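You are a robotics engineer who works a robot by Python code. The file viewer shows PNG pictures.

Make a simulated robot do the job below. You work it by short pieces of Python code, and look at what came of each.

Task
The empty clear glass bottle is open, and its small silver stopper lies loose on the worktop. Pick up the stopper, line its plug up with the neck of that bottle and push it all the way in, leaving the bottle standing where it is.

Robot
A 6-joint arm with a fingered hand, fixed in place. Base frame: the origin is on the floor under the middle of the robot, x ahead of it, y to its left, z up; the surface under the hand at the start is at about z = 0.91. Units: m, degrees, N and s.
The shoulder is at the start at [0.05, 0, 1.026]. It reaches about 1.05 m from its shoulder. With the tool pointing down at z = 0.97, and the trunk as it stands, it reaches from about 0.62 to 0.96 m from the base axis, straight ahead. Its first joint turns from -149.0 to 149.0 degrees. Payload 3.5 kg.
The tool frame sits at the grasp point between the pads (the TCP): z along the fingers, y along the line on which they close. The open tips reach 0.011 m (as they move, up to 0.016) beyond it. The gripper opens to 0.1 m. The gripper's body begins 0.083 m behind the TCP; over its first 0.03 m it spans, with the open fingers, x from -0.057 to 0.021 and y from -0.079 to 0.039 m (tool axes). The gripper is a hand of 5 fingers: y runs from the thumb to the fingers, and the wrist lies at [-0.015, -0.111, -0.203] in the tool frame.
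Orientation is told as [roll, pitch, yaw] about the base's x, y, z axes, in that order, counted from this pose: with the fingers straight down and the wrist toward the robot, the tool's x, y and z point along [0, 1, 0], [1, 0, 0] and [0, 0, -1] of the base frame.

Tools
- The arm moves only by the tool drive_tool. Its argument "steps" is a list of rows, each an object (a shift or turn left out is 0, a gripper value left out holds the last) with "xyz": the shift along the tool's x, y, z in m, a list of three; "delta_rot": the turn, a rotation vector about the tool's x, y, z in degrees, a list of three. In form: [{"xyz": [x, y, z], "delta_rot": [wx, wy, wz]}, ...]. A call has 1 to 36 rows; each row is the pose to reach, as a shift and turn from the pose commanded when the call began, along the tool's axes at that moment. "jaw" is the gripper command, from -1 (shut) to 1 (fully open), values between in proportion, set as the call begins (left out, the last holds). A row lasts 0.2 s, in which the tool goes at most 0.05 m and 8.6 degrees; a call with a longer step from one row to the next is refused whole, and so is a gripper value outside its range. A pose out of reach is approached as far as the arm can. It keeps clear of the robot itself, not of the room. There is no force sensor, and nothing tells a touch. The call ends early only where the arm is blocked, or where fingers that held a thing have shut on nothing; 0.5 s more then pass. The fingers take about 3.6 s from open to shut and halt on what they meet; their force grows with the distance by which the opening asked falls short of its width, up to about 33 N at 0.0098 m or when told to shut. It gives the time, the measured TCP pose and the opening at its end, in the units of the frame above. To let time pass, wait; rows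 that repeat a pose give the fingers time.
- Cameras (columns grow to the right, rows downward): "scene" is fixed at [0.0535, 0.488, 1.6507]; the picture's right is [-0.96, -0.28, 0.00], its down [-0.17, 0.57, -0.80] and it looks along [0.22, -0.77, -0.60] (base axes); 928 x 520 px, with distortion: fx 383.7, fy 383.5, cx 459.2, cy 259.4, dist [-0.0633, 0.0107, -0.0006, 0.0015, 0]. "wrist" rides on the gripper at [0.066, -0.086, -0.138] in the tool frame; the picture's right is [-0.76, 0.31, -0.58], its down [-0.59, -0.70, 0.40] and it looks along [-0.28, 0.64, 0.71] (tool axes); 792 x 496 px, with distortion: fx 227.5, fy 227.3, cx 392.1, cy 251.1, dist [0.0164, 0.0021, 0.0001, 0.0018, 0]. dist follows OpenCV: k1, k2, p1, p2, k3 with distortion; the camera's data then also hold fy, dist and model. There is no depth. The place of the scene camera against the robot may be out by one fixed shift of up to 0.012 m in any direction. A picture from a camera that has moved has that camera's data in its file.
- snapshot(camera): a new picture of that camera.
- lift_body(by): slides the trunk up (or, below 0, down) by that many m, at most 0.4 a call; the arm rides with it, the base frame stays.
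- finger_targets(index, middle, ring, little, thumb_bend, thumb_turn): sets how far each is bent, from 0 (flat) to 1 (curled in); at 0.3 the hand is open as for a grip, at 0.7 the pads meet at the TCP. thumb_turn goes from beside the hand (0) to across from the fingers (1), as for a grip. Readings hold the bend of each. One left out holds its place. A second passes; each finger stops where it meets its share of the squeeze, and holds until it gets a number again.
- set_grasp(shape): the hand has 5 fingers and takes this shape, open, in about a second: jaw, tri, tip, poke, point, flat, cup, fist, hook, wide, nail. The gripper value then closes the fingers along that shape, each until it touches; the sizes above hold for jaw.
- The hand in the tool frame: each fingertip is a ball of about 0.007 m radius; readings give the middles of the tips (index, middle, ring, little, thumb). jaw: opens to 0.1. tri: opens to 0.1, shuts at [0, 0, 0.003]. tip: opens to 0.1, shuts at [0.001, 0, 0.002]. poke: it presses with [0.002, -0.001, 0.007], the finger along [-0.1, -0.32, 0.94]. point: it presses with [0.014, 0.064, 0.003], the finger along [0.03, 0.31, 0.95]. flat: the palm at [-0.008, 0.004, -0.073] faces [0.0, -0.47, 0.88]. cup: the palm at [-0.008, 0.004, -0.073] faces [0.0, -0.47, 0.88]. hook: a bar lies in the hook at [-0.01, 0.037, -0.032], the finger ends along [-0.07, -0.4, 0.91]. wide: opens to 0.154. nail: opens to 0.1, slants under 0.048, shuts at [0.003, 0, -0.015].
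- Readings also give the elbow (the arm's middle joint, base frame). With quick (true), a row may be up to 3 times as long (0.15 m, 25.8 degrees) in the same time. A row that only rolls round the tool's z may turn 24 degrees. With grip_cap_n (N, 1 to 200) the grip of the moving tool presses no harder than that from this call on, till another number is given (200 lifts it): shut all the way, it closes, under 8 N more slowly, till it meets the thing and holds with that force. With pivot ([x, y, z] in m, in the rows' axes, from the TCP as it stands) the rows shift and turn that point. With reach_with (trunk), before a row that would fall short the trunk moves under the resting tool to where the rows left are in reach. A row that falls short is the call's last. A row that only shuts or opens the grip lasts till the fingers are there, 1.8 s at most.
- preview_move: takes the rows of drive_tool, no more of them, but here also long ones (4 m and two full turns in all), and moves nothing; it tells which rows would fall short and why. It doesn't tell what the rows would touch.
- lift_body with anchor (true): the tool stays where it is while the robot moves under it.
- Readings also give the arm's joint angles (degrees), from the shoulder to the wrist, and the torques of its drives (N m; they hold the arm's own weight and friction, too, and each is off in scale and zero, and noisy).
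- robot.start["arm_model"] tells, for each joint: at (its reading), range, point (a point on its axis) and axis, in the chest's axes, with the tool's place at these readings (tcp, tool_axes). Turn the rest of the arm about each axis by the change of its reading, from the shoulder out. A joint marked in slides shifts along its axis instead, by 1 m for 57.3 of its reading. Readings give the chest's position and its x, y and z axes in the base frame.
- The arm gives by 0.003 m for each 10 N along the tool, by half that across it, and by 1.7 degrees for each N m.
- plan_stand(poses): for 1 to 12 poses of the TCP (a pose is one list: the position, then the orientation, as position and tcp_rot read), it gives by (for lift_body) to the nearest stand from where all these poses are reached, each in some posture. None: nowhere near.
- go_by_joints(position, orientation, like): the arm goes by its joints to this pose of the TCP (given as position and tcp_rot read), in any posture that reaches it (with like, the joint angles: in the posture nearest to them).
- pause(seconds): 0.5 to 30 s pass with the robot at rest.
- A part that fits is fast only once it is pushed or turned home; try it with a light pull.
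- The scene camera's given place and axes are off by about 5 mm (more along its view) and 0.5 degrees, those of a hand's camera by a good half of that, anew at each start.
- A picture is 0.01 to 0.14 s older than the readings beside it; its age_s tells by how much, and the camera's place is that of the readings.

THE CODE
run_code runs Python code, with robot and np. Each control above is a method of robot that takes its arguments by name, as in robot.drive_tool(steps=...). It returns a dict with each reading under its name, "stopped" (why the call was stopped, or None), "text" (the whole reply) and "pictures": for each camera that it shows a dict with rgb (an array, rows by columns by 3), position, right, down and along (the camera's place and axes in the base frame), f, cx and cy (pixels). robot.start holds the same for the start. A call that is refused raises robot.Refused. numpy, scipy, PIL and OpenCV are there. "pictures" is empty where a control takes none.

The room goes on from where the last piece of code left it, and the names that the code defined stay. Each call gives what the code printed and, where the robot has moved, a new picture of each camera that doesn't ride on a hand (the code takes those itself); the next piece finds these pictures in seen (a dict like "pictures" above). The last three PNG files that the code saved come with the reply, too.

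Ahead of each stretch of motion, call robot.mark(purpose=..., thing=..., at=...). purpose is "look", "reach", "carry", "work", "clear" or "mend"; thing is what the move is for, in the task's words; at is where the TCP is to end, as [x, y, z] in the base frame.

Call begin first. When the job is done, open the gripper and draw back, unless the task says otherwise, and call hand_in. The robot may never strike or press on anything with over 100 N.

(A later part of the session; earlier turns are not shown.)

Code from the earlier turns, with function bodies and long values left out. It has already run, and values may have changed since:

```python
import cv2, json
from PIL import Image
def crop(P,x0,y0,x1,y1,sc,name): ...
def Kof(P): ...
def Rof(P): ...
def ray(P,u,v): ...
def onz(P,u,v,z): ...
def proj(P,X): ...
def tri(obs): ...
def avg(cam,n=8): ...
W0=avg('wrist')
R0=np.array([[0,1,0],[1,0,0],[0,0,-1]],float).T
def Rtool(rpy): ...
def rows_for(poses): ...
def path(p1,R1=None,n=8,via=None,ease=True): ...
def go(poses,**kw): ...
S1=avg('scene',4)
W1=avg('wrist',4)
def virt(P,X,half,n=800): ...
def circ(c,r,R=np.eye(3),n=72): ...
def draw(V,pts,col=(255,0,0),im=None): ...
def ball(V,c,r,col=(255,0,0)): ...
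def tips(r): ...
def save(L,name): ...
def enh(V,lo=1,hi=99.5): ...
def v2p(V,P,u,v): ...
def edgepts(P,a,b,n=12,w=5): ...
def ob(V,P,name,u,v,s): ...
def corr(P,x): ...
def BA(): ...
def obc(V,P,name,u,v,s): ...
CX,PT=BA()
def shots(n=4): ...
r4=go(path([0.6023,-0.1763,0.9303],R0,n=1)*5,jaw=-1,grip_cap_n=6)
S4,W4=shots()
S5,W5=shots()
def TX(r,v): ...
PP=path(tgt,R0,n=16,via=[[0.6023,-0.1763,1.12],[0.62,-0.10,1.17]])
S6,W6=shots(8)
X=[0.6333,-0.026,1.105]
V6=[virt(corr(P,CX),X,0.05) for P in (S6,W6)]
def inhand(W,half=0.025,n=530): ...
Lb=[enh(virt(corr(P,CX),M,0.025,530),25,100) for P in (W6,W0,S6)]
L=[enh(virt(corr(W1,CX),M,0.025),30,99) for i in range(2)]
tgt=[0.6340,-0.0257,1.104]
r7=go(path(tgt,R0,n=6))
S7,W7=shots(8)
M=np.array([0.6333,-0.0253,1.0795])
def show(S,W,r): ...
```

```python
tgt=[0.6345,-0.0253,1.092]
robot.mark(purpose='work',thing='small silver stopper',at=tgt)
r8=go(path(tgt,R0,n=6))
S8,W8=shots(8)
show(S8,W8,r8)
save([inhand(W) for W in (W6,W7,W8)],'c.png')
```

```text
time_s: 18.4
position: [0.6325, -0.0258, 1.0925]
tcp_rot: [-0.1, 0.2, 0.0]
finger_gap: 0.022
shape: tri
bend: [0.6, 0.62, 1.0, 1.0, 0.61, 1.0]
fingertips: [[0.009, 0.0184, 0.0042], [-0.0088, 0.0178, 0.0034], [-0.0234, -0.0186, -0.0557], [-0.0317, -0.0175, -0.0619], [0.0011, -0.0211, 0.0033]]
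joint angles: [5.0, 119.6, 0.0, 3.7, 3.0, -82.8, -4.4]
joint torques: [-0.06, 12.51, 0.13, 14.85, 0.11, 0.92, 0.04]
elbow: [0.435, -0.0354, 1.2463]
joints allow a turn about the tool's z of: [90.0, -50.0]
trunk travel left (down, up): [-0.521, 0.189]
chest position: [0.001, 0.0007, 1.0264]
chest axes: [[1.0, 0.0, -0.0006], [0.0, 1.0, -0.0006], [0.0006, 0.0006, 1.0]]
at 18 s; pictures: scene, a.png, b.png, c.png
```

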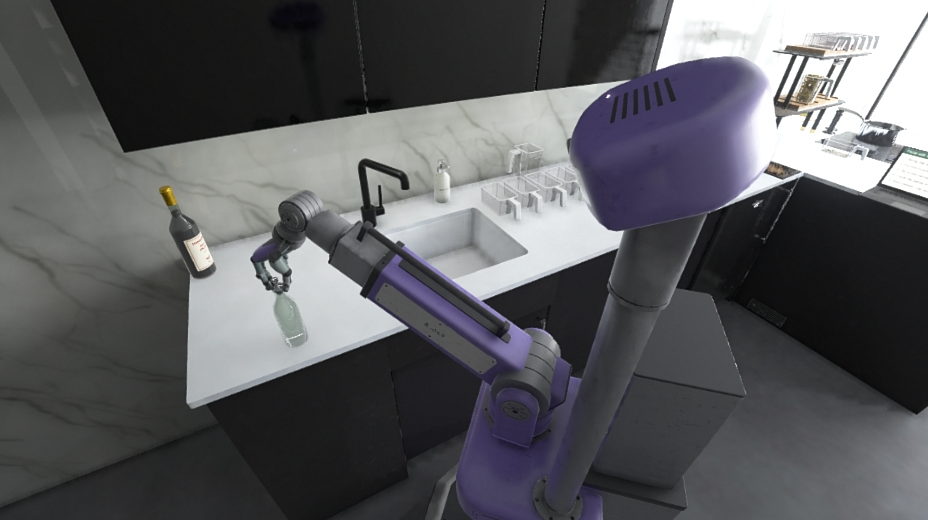

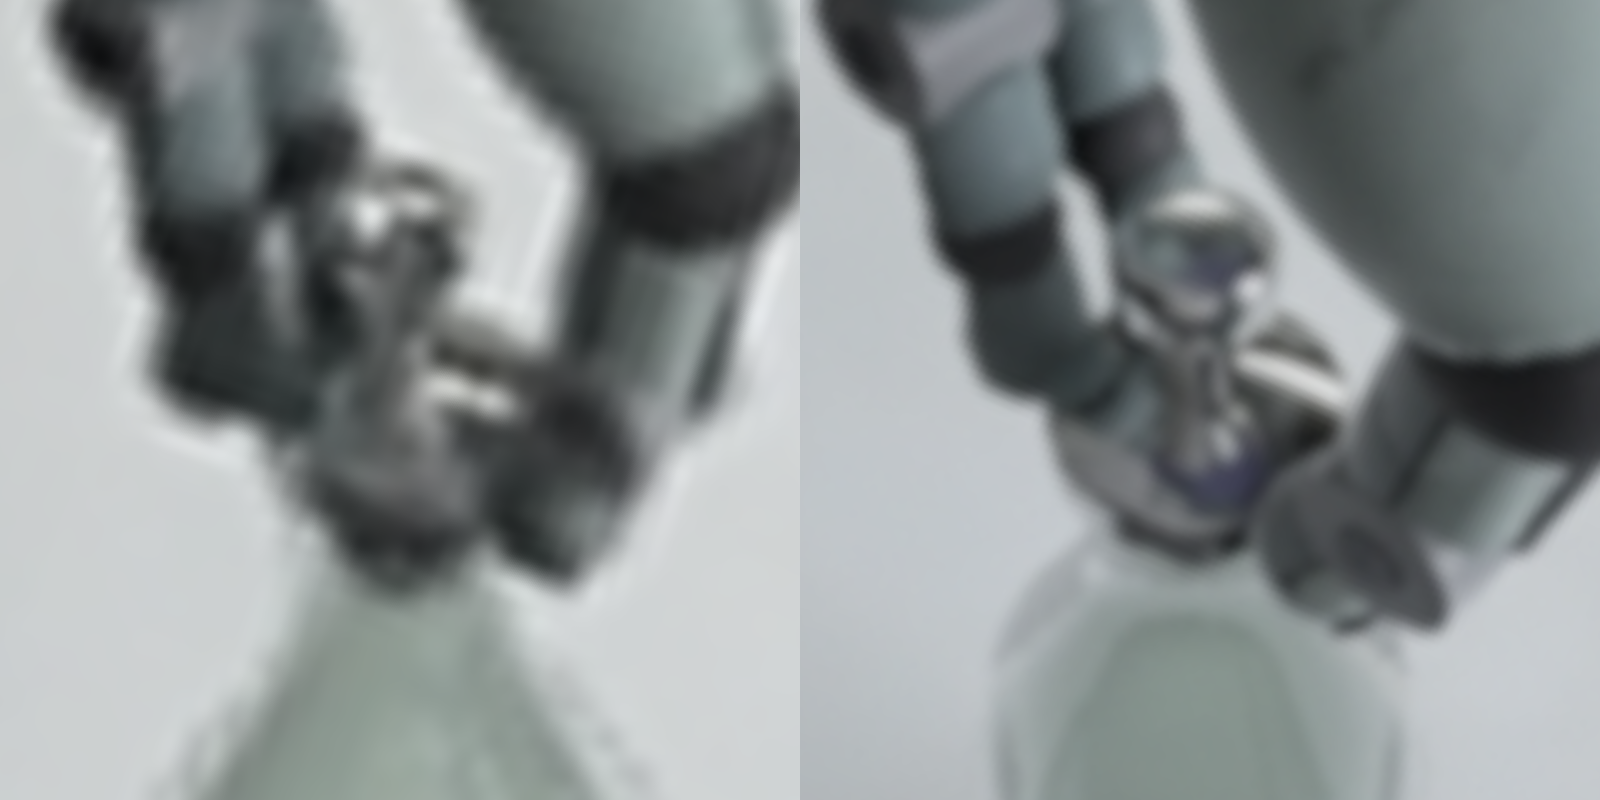

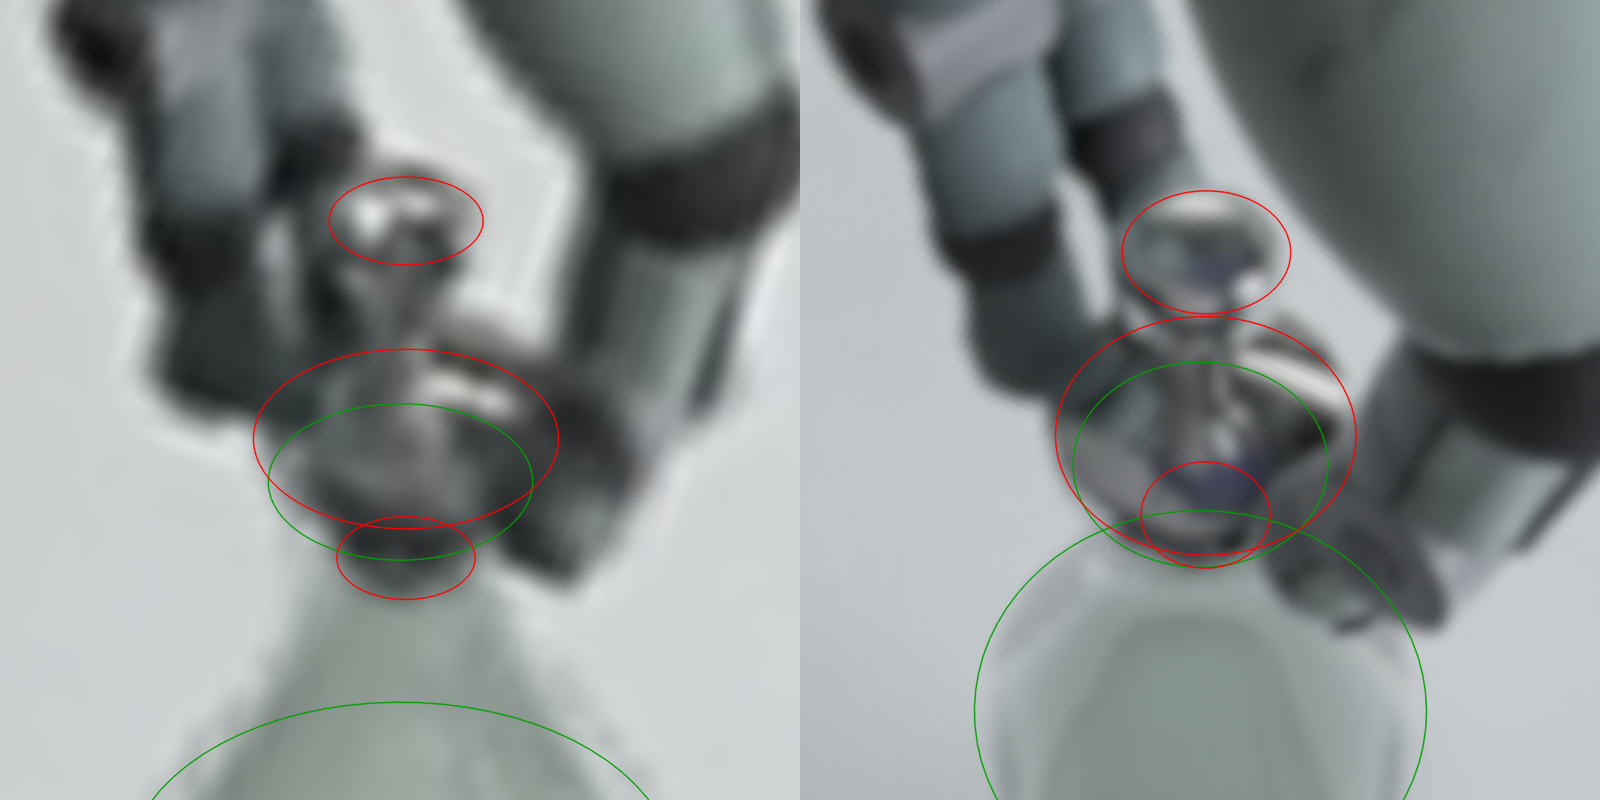

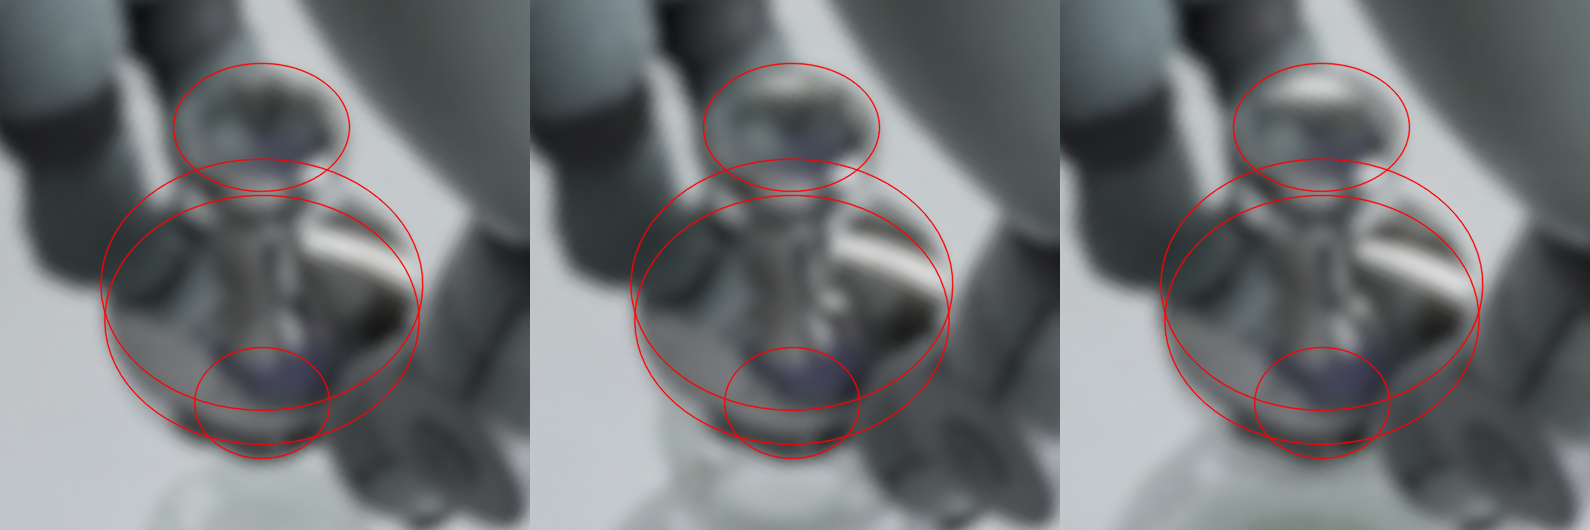

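```python
tgt=[0.6345,-0.0253,1.081]
robot.mark(purpose='work',thing='small silver stopper',at=tgt)
r9=go(path(tgt,R0,n=8),jaw=-1,grip_cap_n=20)
S9,W9=shots(8)
show(S9,W9,r9)
save([inhand(W) for W in (W7,W8,W9)],'c.png')
```

```text
time_s: 20.2
position: [0.632, -0.0255, 1.0872]
tcp_rot: [0.0, -0.2, 0.0]
finger_gap: 0.0197
shape: tri
bend: [0.6, 0.63, 1.0, 1.0, 0.61, 1.0]
fingertips: [[0.0093, 0.0185, 0.0042], [-0.0101, 0.0164, 0.0029], [-0.0234, -0.0186, -0.0557], [-0.0317, -0.0175, -0.0619], [0.001, -0.0184, 0.0024]]
joint angles: [5.0, 119.0, 0.0, 3.5, 3.1, -81.9, -4.4]
joint torques: [0.34, 5.67, 0.28, 8.52, -0.28, -0.33, -0.09]
elbow: [0.4362, -0.0351, 1.2408]
joints allow a turn about the tool's z of: [90.0, -50.0]
trunk travel left (down, up): [-0.521, 0.189]
chest position: [-0.0009, 0.0015, 1.0262]
chest axes: [[1.0, 0.0001, 0.0004], [-0.0001, 1.0, -0.0007], [-0.0004, 0.0007, 1.0]]
at 20 s; pictures: scene, a.png, b.png, c.png
```

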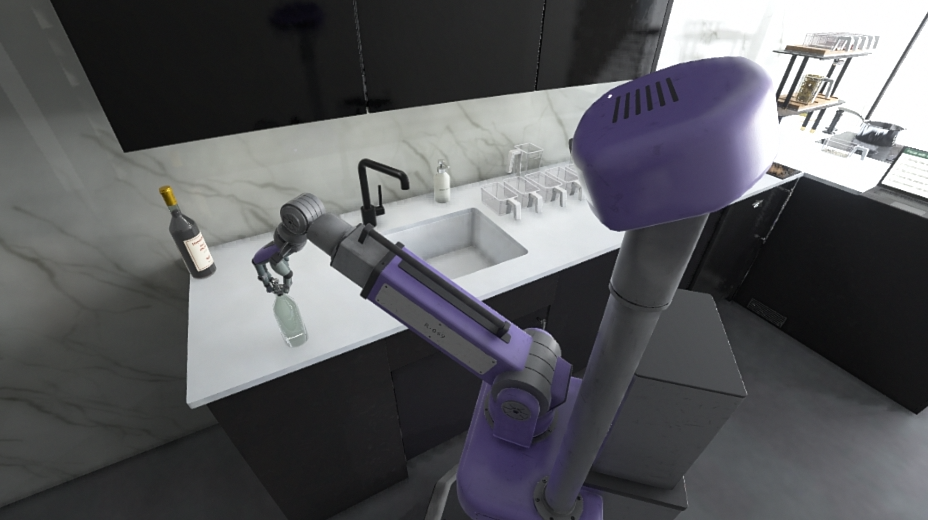

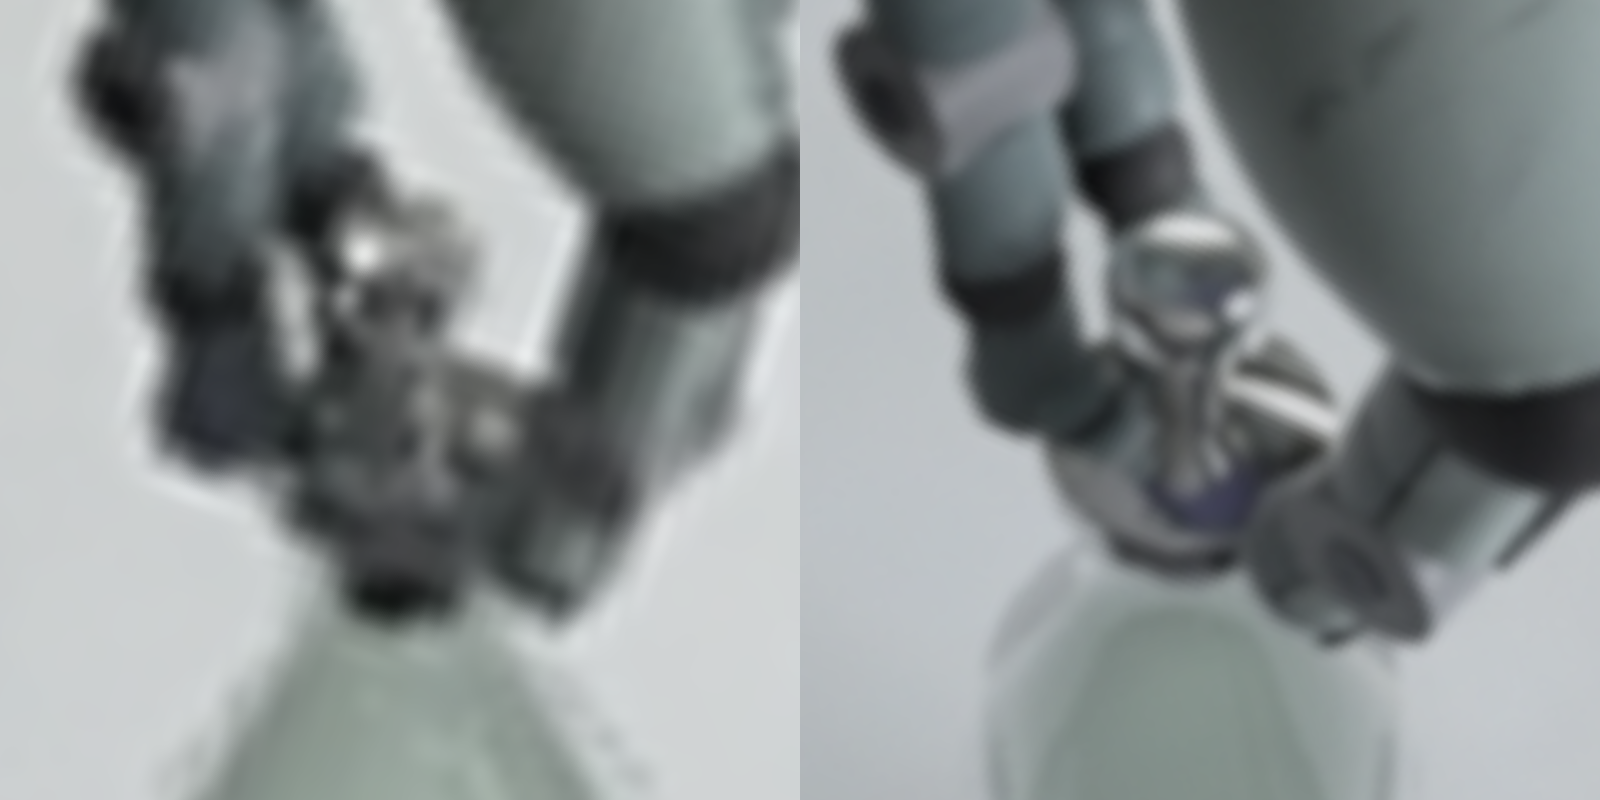

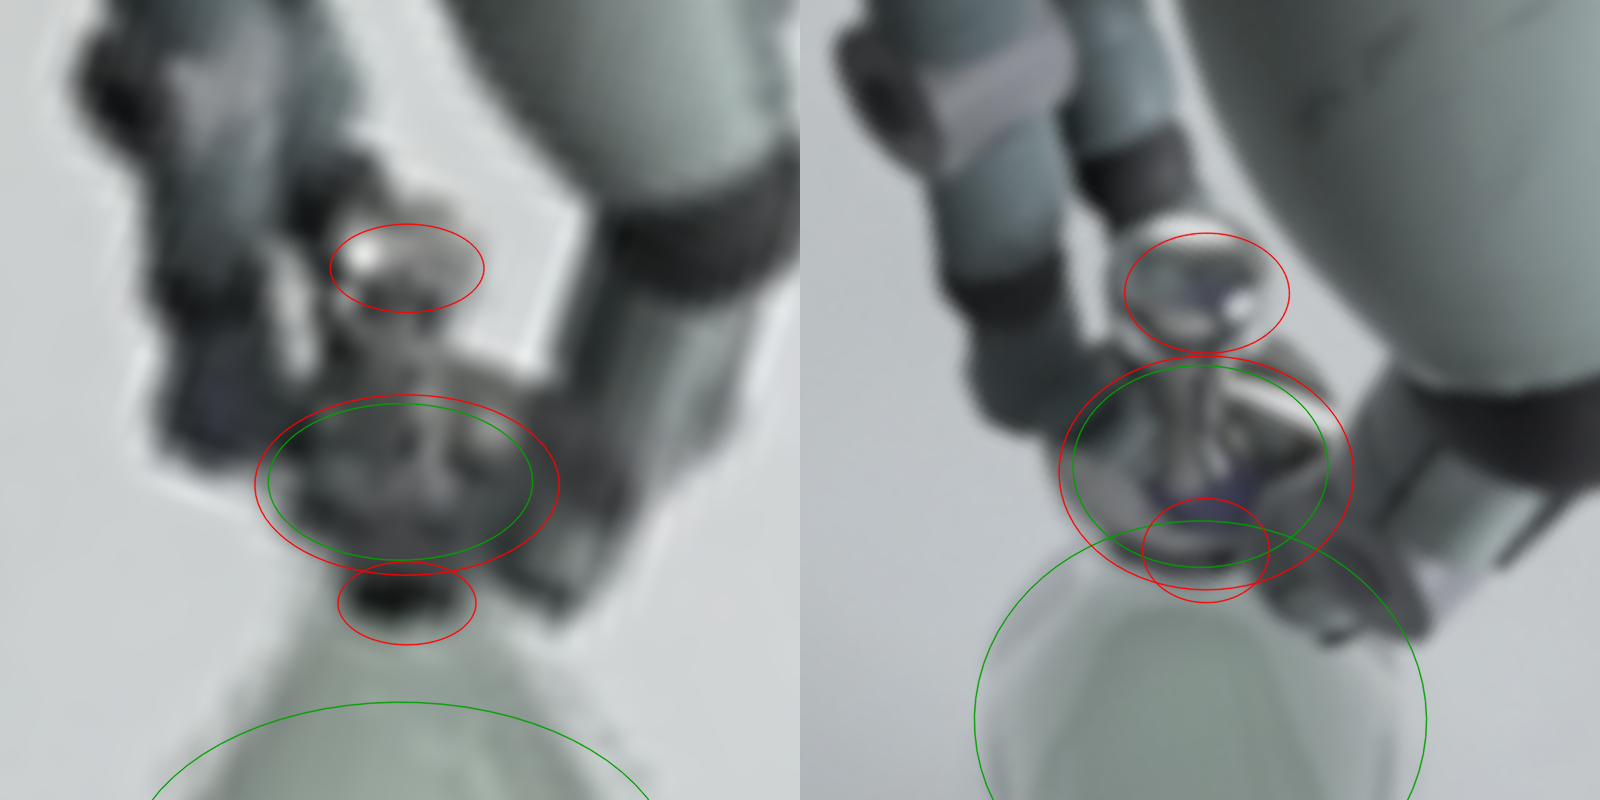

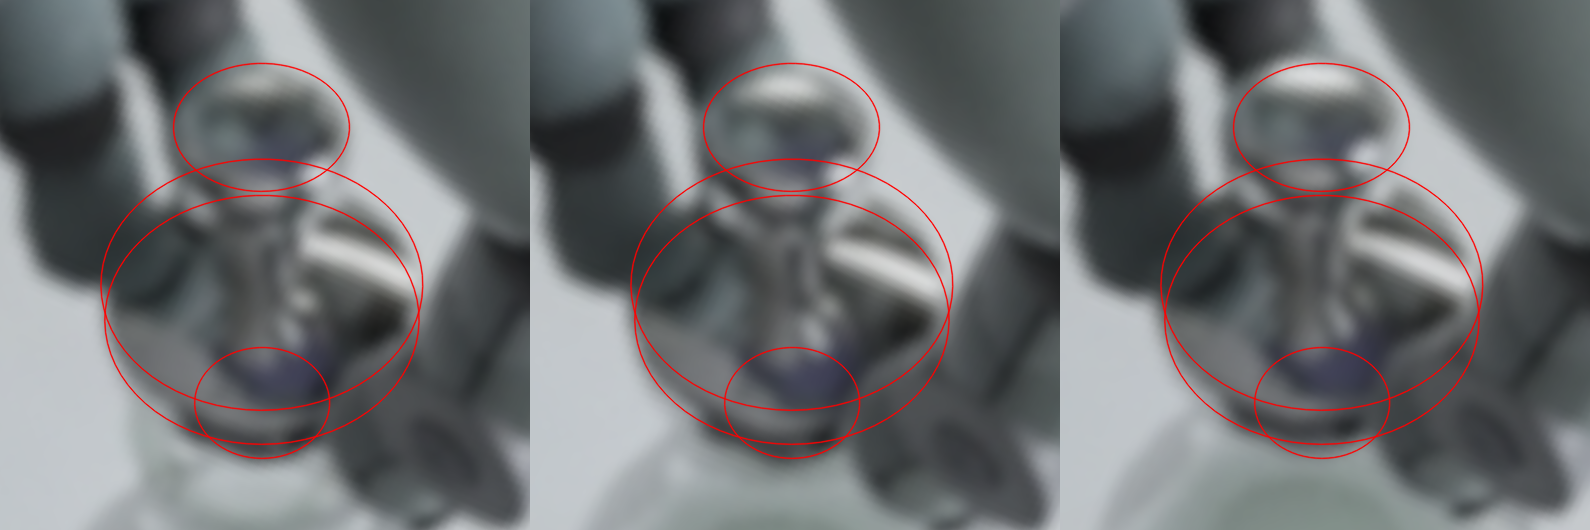

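```python
tgt=[0.6350,-0.0253,1.073]
robot.mark(purpose='work',thing='small silver stopper',at=[0.633,-0.0253,1.085])
r10=go(path(tgt,R0,n=7),jaw=-1,grip_cap_n=30)
S10,W10=shots(8)
show(S10,W10,r10)
save([inhand(W) for W in (W8,W9,W10)],'c.png')
```

```text
time_s: 21.7
position: [0.6312, -0.0252, 1.0836]
tcp_rot: [0.0, -0.4, 0.0]
finger_gap: 0.0176
shape: tri
bend: [0.59, 0.65, 1.0, 1.0, 0.61, 1.0]
fingertips: [[0.0138, 0.0177, 0.0043], [-0.0126, 0.0145, 0.002], [-0.0234, -0.0186, -0.0557], [-0.0317, -0.0175, -0.0619], [0.0005, -0.0169, 0.0025]]
joint angles: [5.0, 118.7, 0.0, 3.4, 3.1, -81.5, -4.4]
joint torques: [-1.12, -1.22, 0.35, 5.1, -0.34, -1.09, -0.11]
elbow: [0.4323, -0.0324, 1.2372]
joints allow a turn about the tool's z of: [90.0, -50.0]
trunk travel left (down, up): [-0.521, 0.189]
chest position: [-0.0016, 0.0002, 1.0264]
chest axes: [[1.0, 0.0, 0.0014], [0.0, 1.0, -0.0006], [-0.0014, 0.0006, 1.0]]
at 22 s; pictures: scene, a.png, b.png, c.png
```

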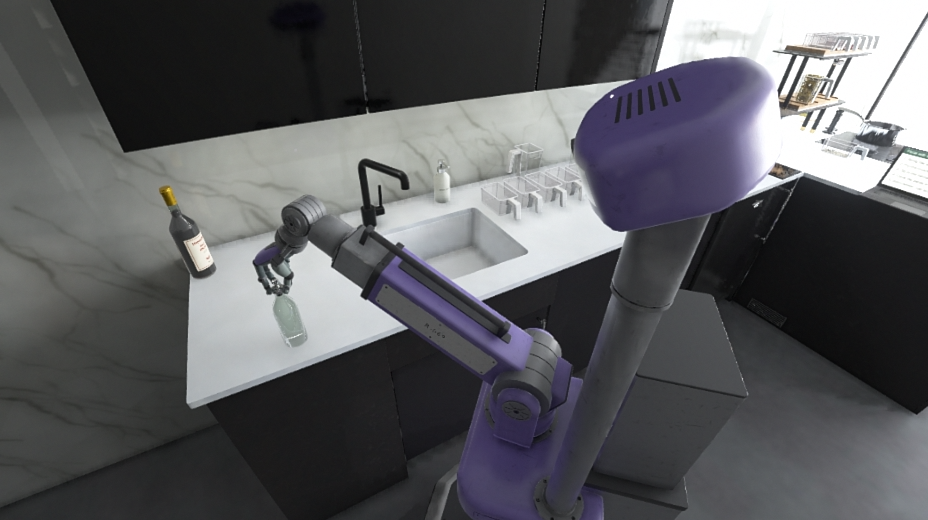

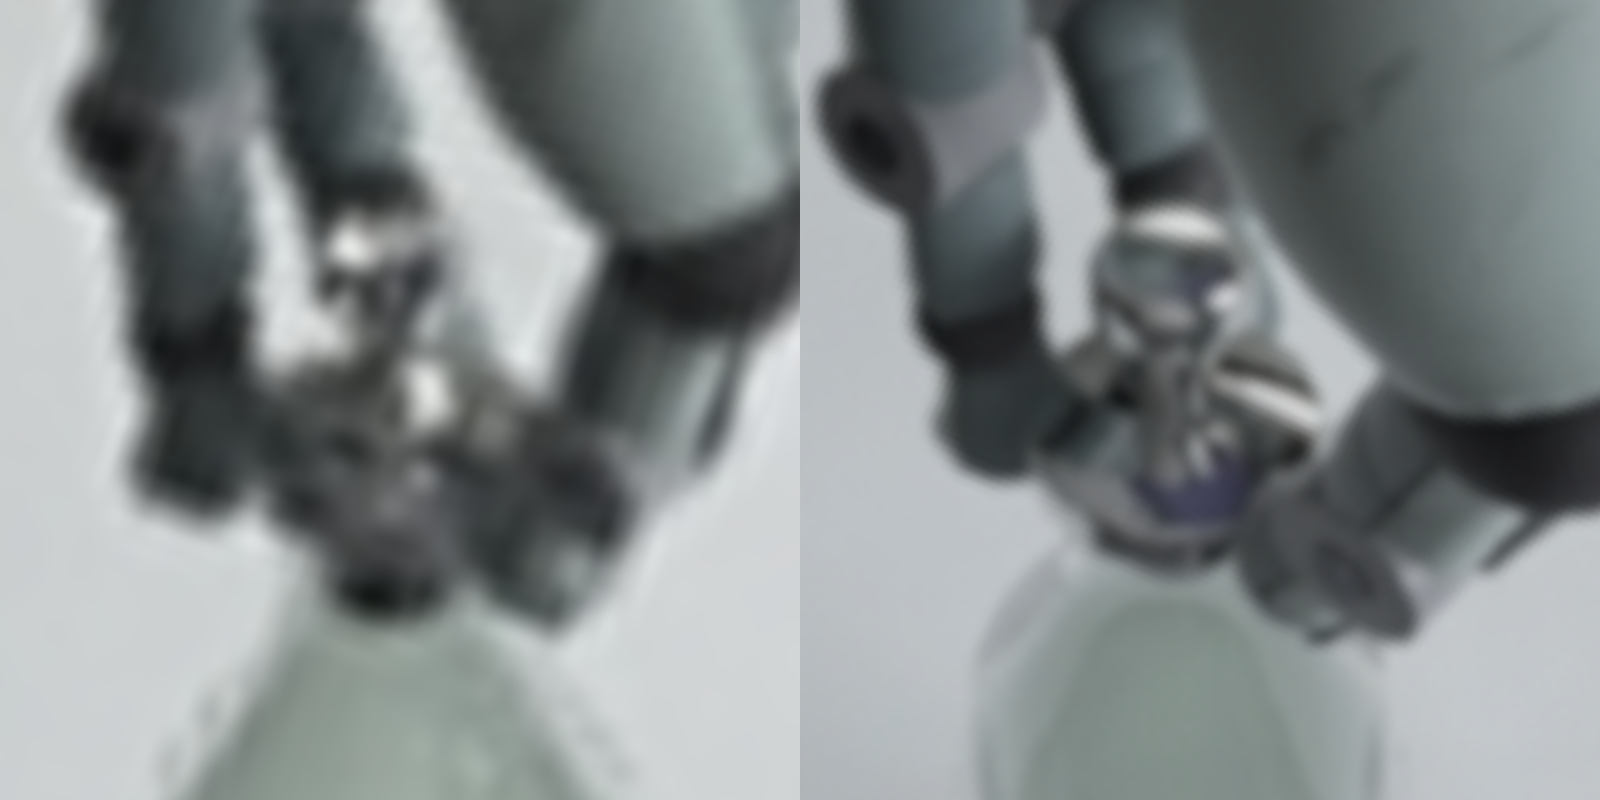

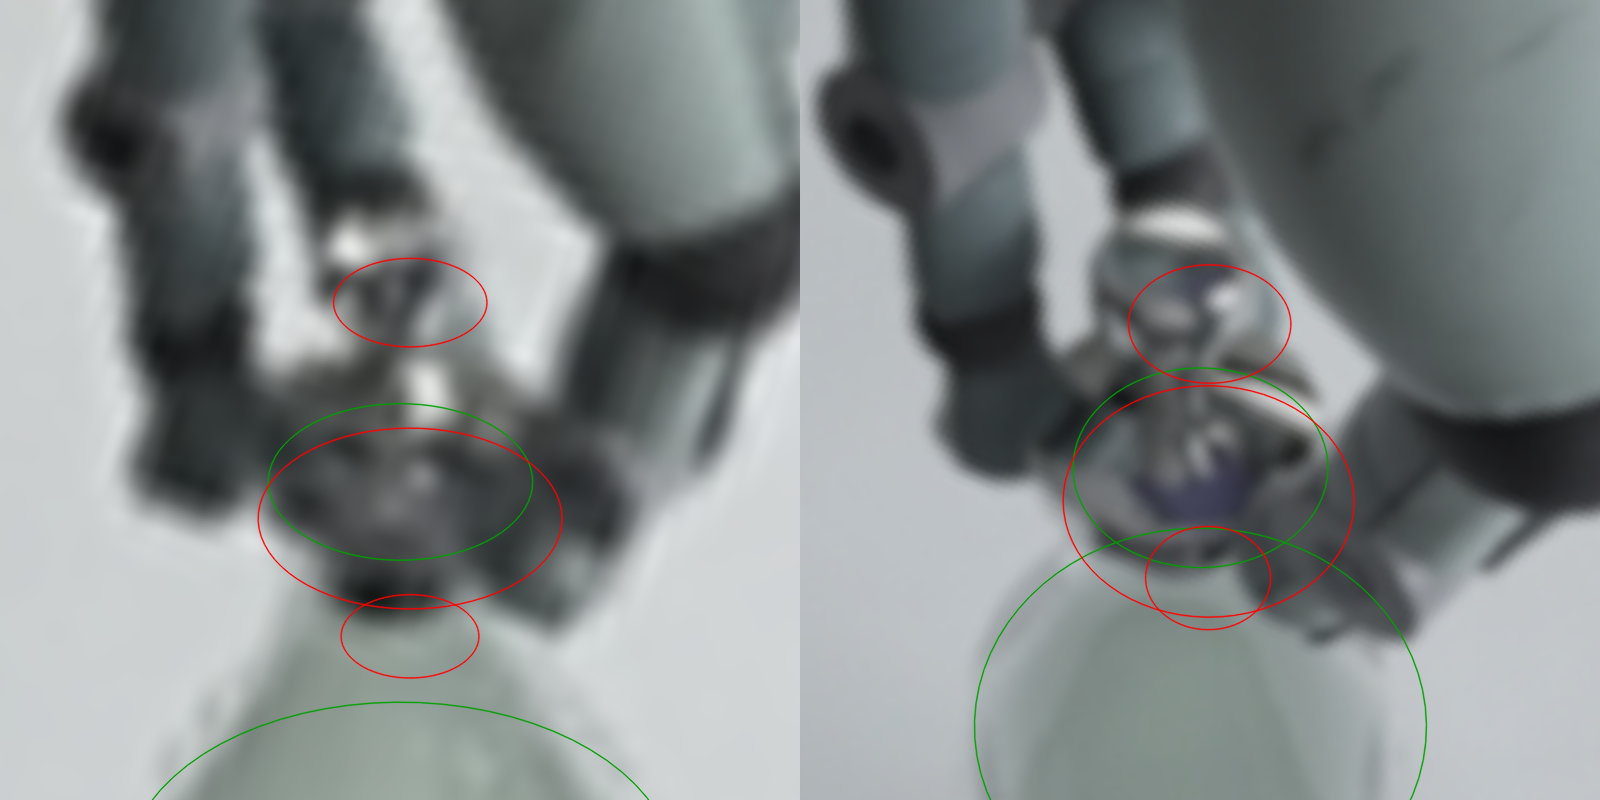

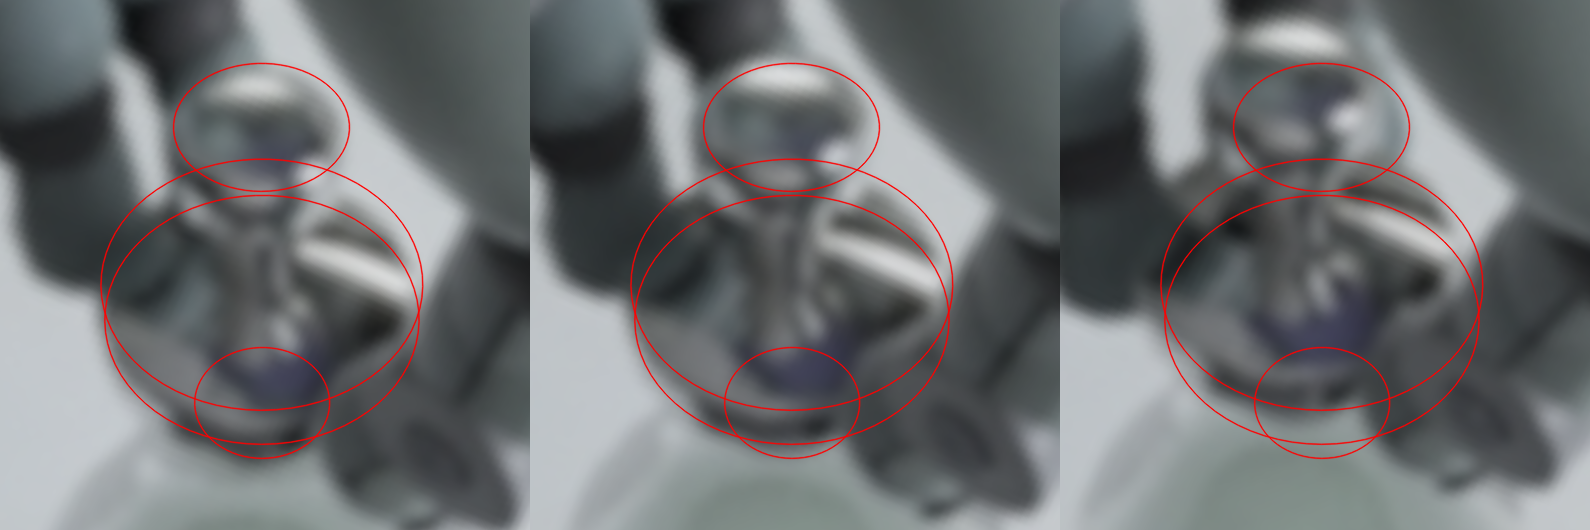

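```python
def shift(A,B,X,half=0.03,n=120):
    a=virt(corr(A,CX),X,half,n)['rgb'].astype(np.float32).mean(2);b=virt(corr(B,CX),X,half,n)['rgb'].astype(np.float32).mean(2)
    cc,w=cv2.findTransformECC(a,b,np.eye(2,3,dtype=np.float32),cv2.MOTION_TRANSLATION,(3,200,1e-6),None,5)
    return (w[:,2]*2*half/n*1000).round(2),round(cc,3)
def bott(S): return [shift(S1,S,[M[0],M[1],z],h) for z,h in((.915,.04),(.98,.04),(1.02,.033))]
for nm,S in(('7',S7),('8',S8),('9',S9),('10',S10)): print(nm,bott(S))
save([virt(corr(S,CX),[M[0],M[1],1.0],0.11,530) for S in (S1,S9,S10)],'a.png')
```

```text
7 [(array([-0.04,  0.01], dtype=float32), 0.996), (array([-0.07,  0.03], dtype=float32), 0.992), (array([-0.06, -0.08], dtype=float32), 0.989)]
8 [(array([-0.05,  0.  ], dtype=float32), 0.996), (array([-0.09,  0.04], dtype=float32), 0.992), (array([-0.08, -0.09], dtype=float32), 0.99)]
9 [(array([-0.05, -0.3 ], dtype=float32), 0.94), (array([-0.22, -0.32], dtype=float32), 0.92), (array([-0.2 ,  0.05], dtype=float32), 0.946)]
10 [(array([-1.29, -0.71], dtype=float32), 0.987), (array([-1.29, -0.58], dtype=float32), 0.99), (array([-1.27,  0.09], dtype=float32), 0.938)]
at 22 s; pictures: a.png
```

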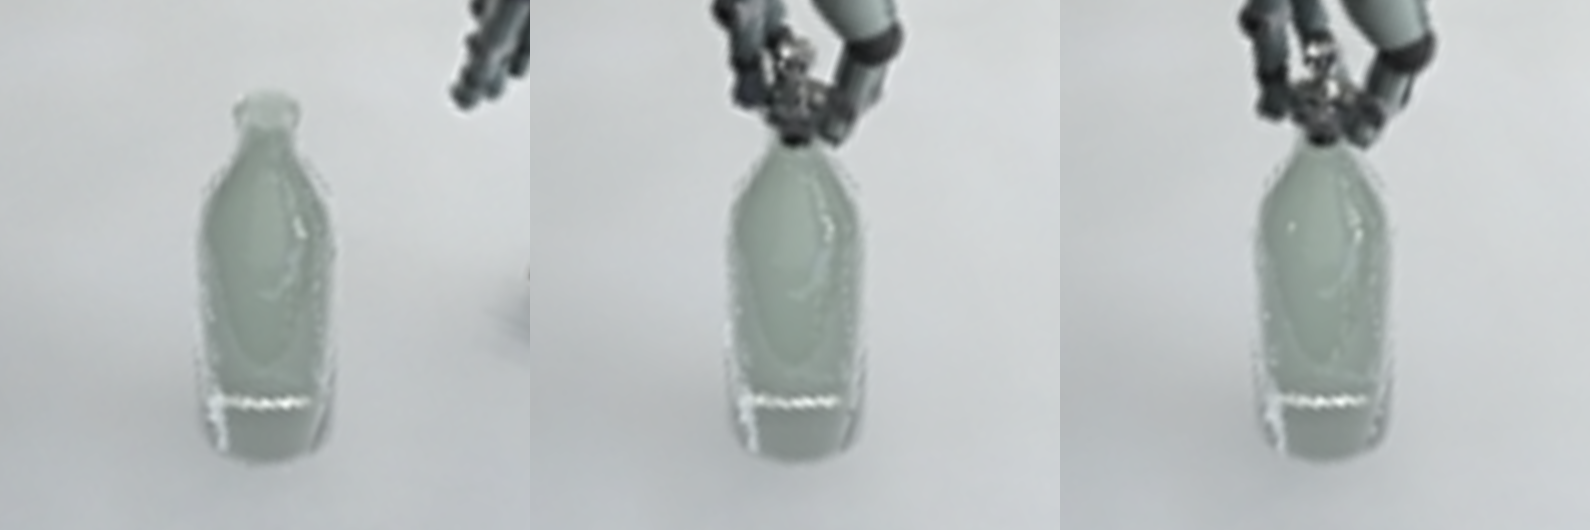

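```python
tgt=[0.6335,-0.0253,1.0885]
robot.mark(purpose='work',thing='small silver stopper',at=tgt)
r11=go(path(tgt,R0,n=7),jaw=-1,grip_cap_n=10)
S11,W11=shots(8)
print(bott(S11))
show(S11,W11,r11)
save([virt(corr(S,CX),[M[0],M[1],1.0],0.11,530) for S in (S1,S10,S11)],'b.png')
save([inhand(W,0.04) for W in (W9,W10,W11)],'c.png')
```

```text
time_s: 23.5
position: [0.6314, -0.0262, 1.0882]
tcp_rot: [-0.2, 0.1, -0.1]
finger_gap: 0.0204
shape: tri
bend: [0.57, 0.63, 1.0, 1.0, 0.61, 1.0]
fingertips: [[0.0101, 0.0209, 0.005], [-0.0097, 0.0165, 0.0041], [-0.0234, -0.0186, -0.0557], [-0.0317, -0.0169, -0.063], [-0.0005, -0.0189, 0.0036]]
joint angles: [5.0, 119.4, 0.0, 3.6, 3.0, -82.6, -4.4]
joint torques: [0.0, 14.12, 0.22, 16.37, 0.14, 1.04, 0.08]
elbow: [0.4356, -0.0352, 1.24]
joints allow a turn about the tool's z of: [90.0, -50.0]
trunk travel left (down, up): [-0.521, 0.189]
chest position: [0.0, 0.0011, 1.0269]
chest axes: [[1.0, 0.0, -0.0007], [0.0, 1.0, -0.0006], [0.0007, 0.0006, 1.0]]
[(array([-1.41, -1.1 ], dtype=float32), 0.98), (array([-1.79, -1.08], dtype=float32), 0.992), (array([-1.98, -1.36], dtype=float32), 0.993)]
at 24 s; pictures: scene, a.png, b.png, c.png
```

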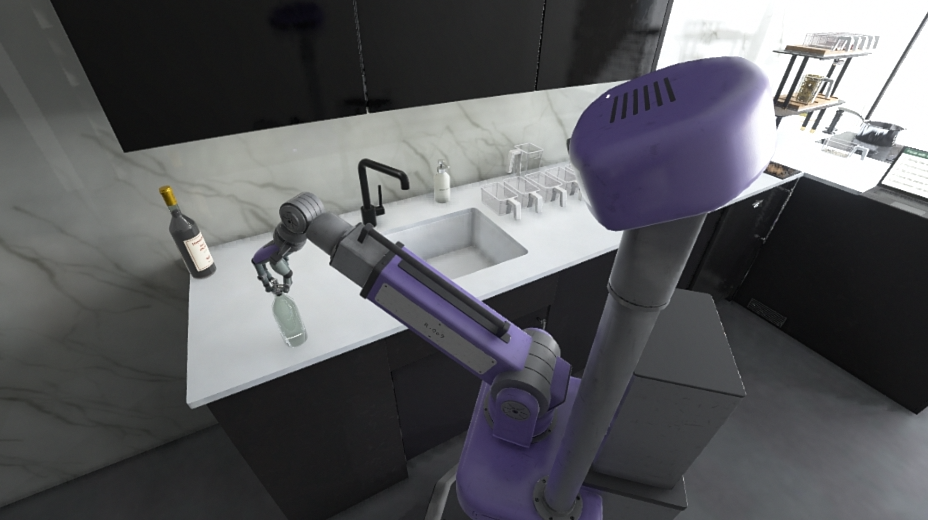

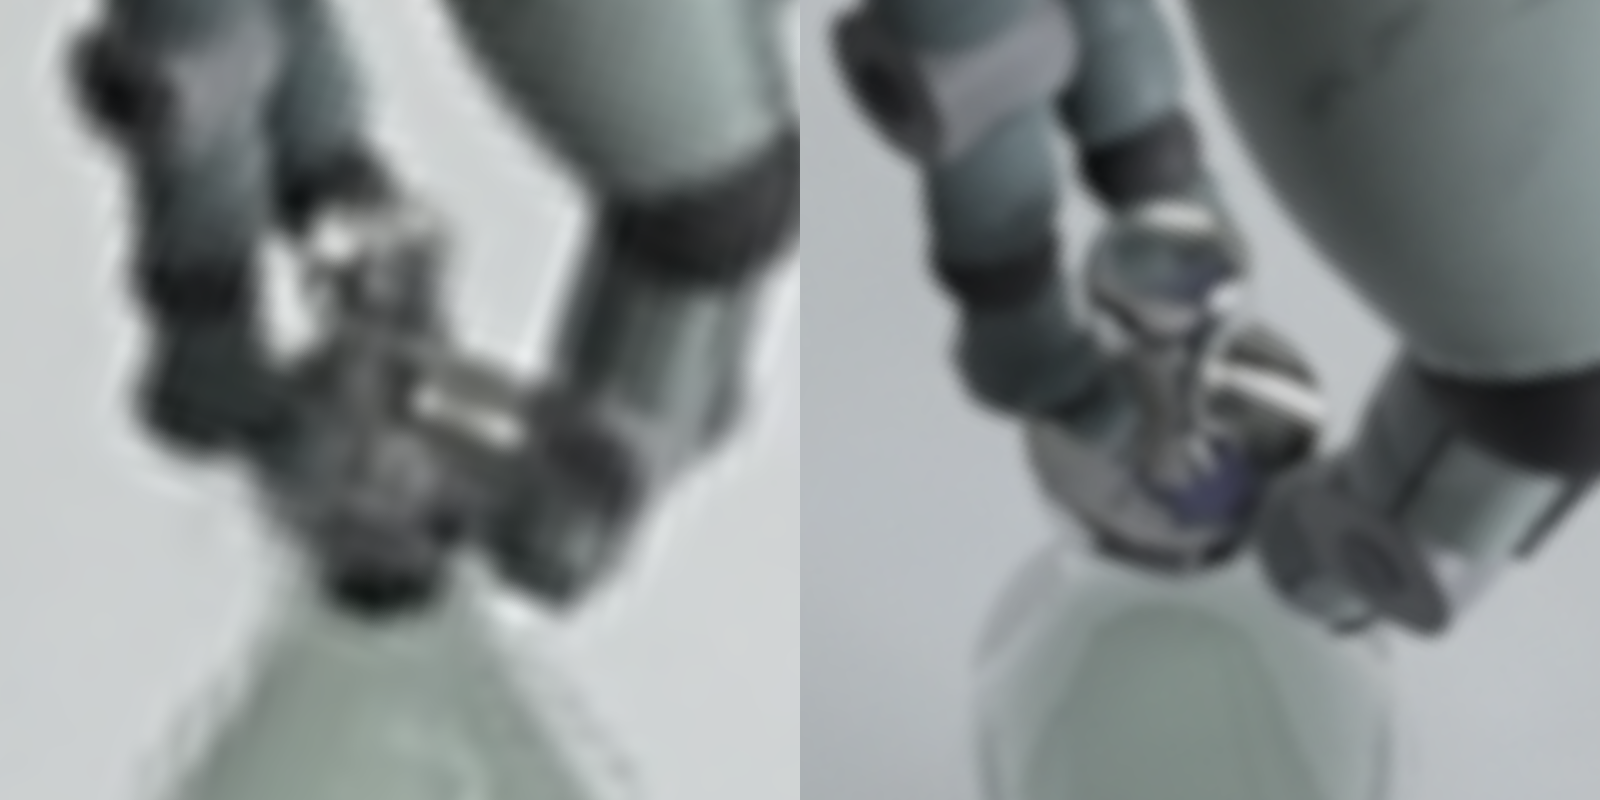

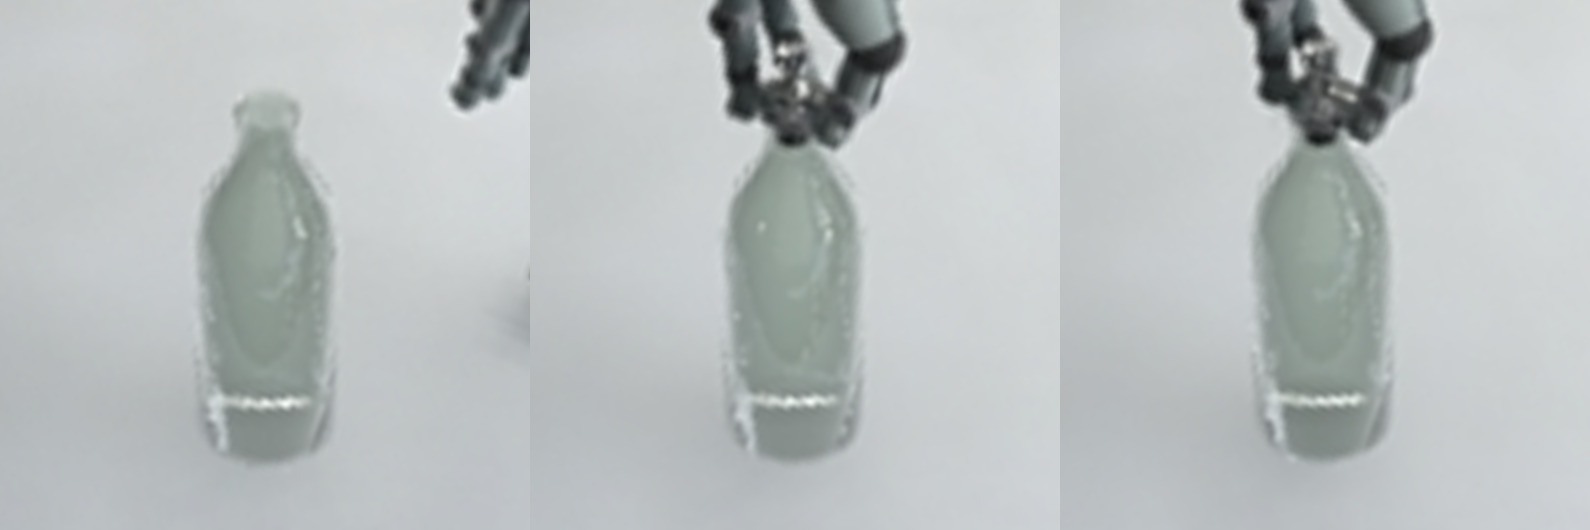

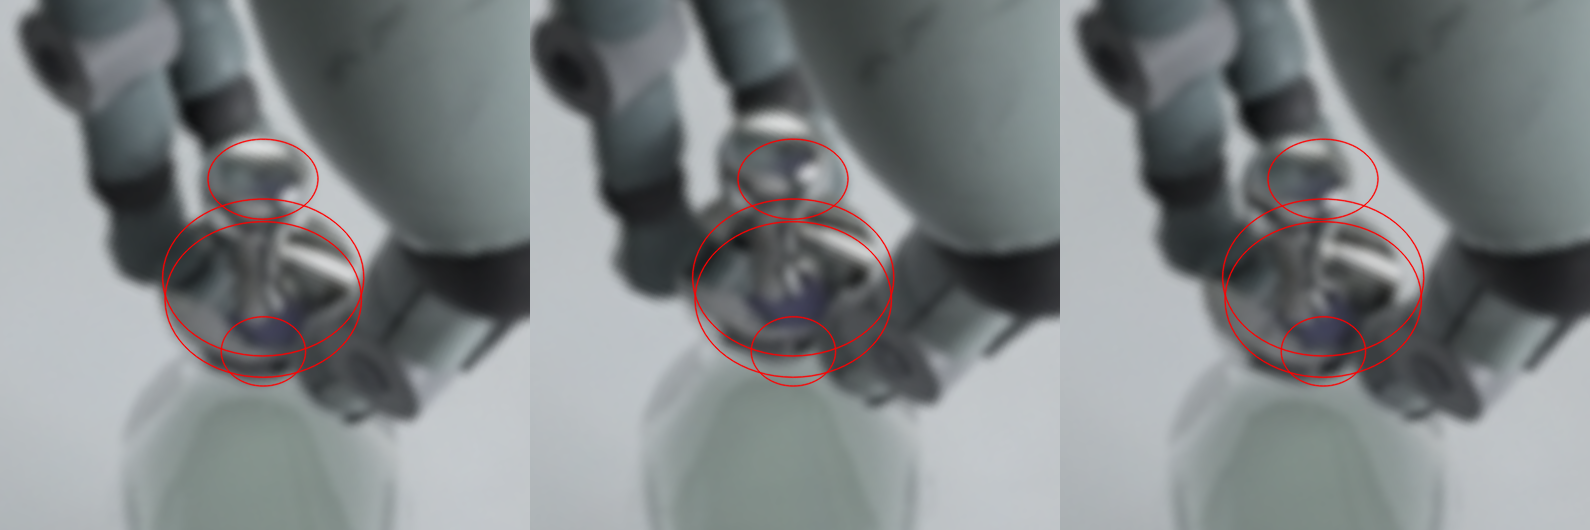

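```python
tgt=[0.6335,-0.0253,1.0915]
robot.mark(purpose='work',thing='small silver stopper',at=tgt)
r12=go(path(tgt,R0,n=3))
S12,W12=shots(8)
print(bott(S12))
print('stopper',shift(S11,S12,M+[0,0,.005],0.02))
print('vs 11',[shift(S11,S12,[M[0],M[1],z],h) for z,h in((.915,.04),(.98,.04),(1.02,.033))])
show(S12,W12,r12)
save([virt(corr(S,CX),[M[0],M[1],1.0],0.11,530) for S in (S10,S11,S12)],'b.png')
save([inhand(W,0.06) for W in (W10,W11,W12)],'c.png')
```

```text
time_s: 24.8
position: [0.6324, -0.0251, 1.0909]
tcp_rot: [-0.2, 0.1, -0.1]
finger_gap: 0.0205
shape: tri
bend: [0.57, 0.63, 1.0, 1.0, 0.61, 1.0]
fingertips: [[0.0101, 0.0209, 0.005], [-0.0097, 0.0165, 0.0041], [-0.0234, -0.0186, -0.0557], [-0.0317, -0.0169, -0.063], [-0.0005, -0.0189, 0.0036]]
joint angles: [5.0, 119.6, 0.0, 3.6, 3.0, -82.8, -4.4]
joint torques: [-0.42, 14.36, 0.13, 16.32, 0.13, 0.96, 0.06]
elbow: [0.4357, -0.0326, 1.2462]
joints allow a turn about the tool's z of: [90.0, -50.0]
trunk travel left (down, up): [-0.521, 0.189]
chest position: [0.0, 0.0011, 1.027]
chest axes: [[1.0, 0.0, -0.0007], [0.0, 1.0, -0.0006], [0.0007, 0.0006, 1.0]]
[(array([-0.68, -3.31], dtype=float32), 0.977), (array([-1.27, -2.98], dtype=float32), 0.99), (array([-1.49, -3.72], dtype=float32), 0.989)]
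stopper (array([ 0.18, -2.42], dtype=float32), 0.958)
vs 11 [(array([ 0.7 , -2.25], dtype=float32), 0.957), (array([ 0.53, -2.32], dtype=float32), 0.944), (array([ 0.49, -2.21], dtype=float32), 0.995)]
at 25 s; pictures: scene, a.png, b.png, c.png
```

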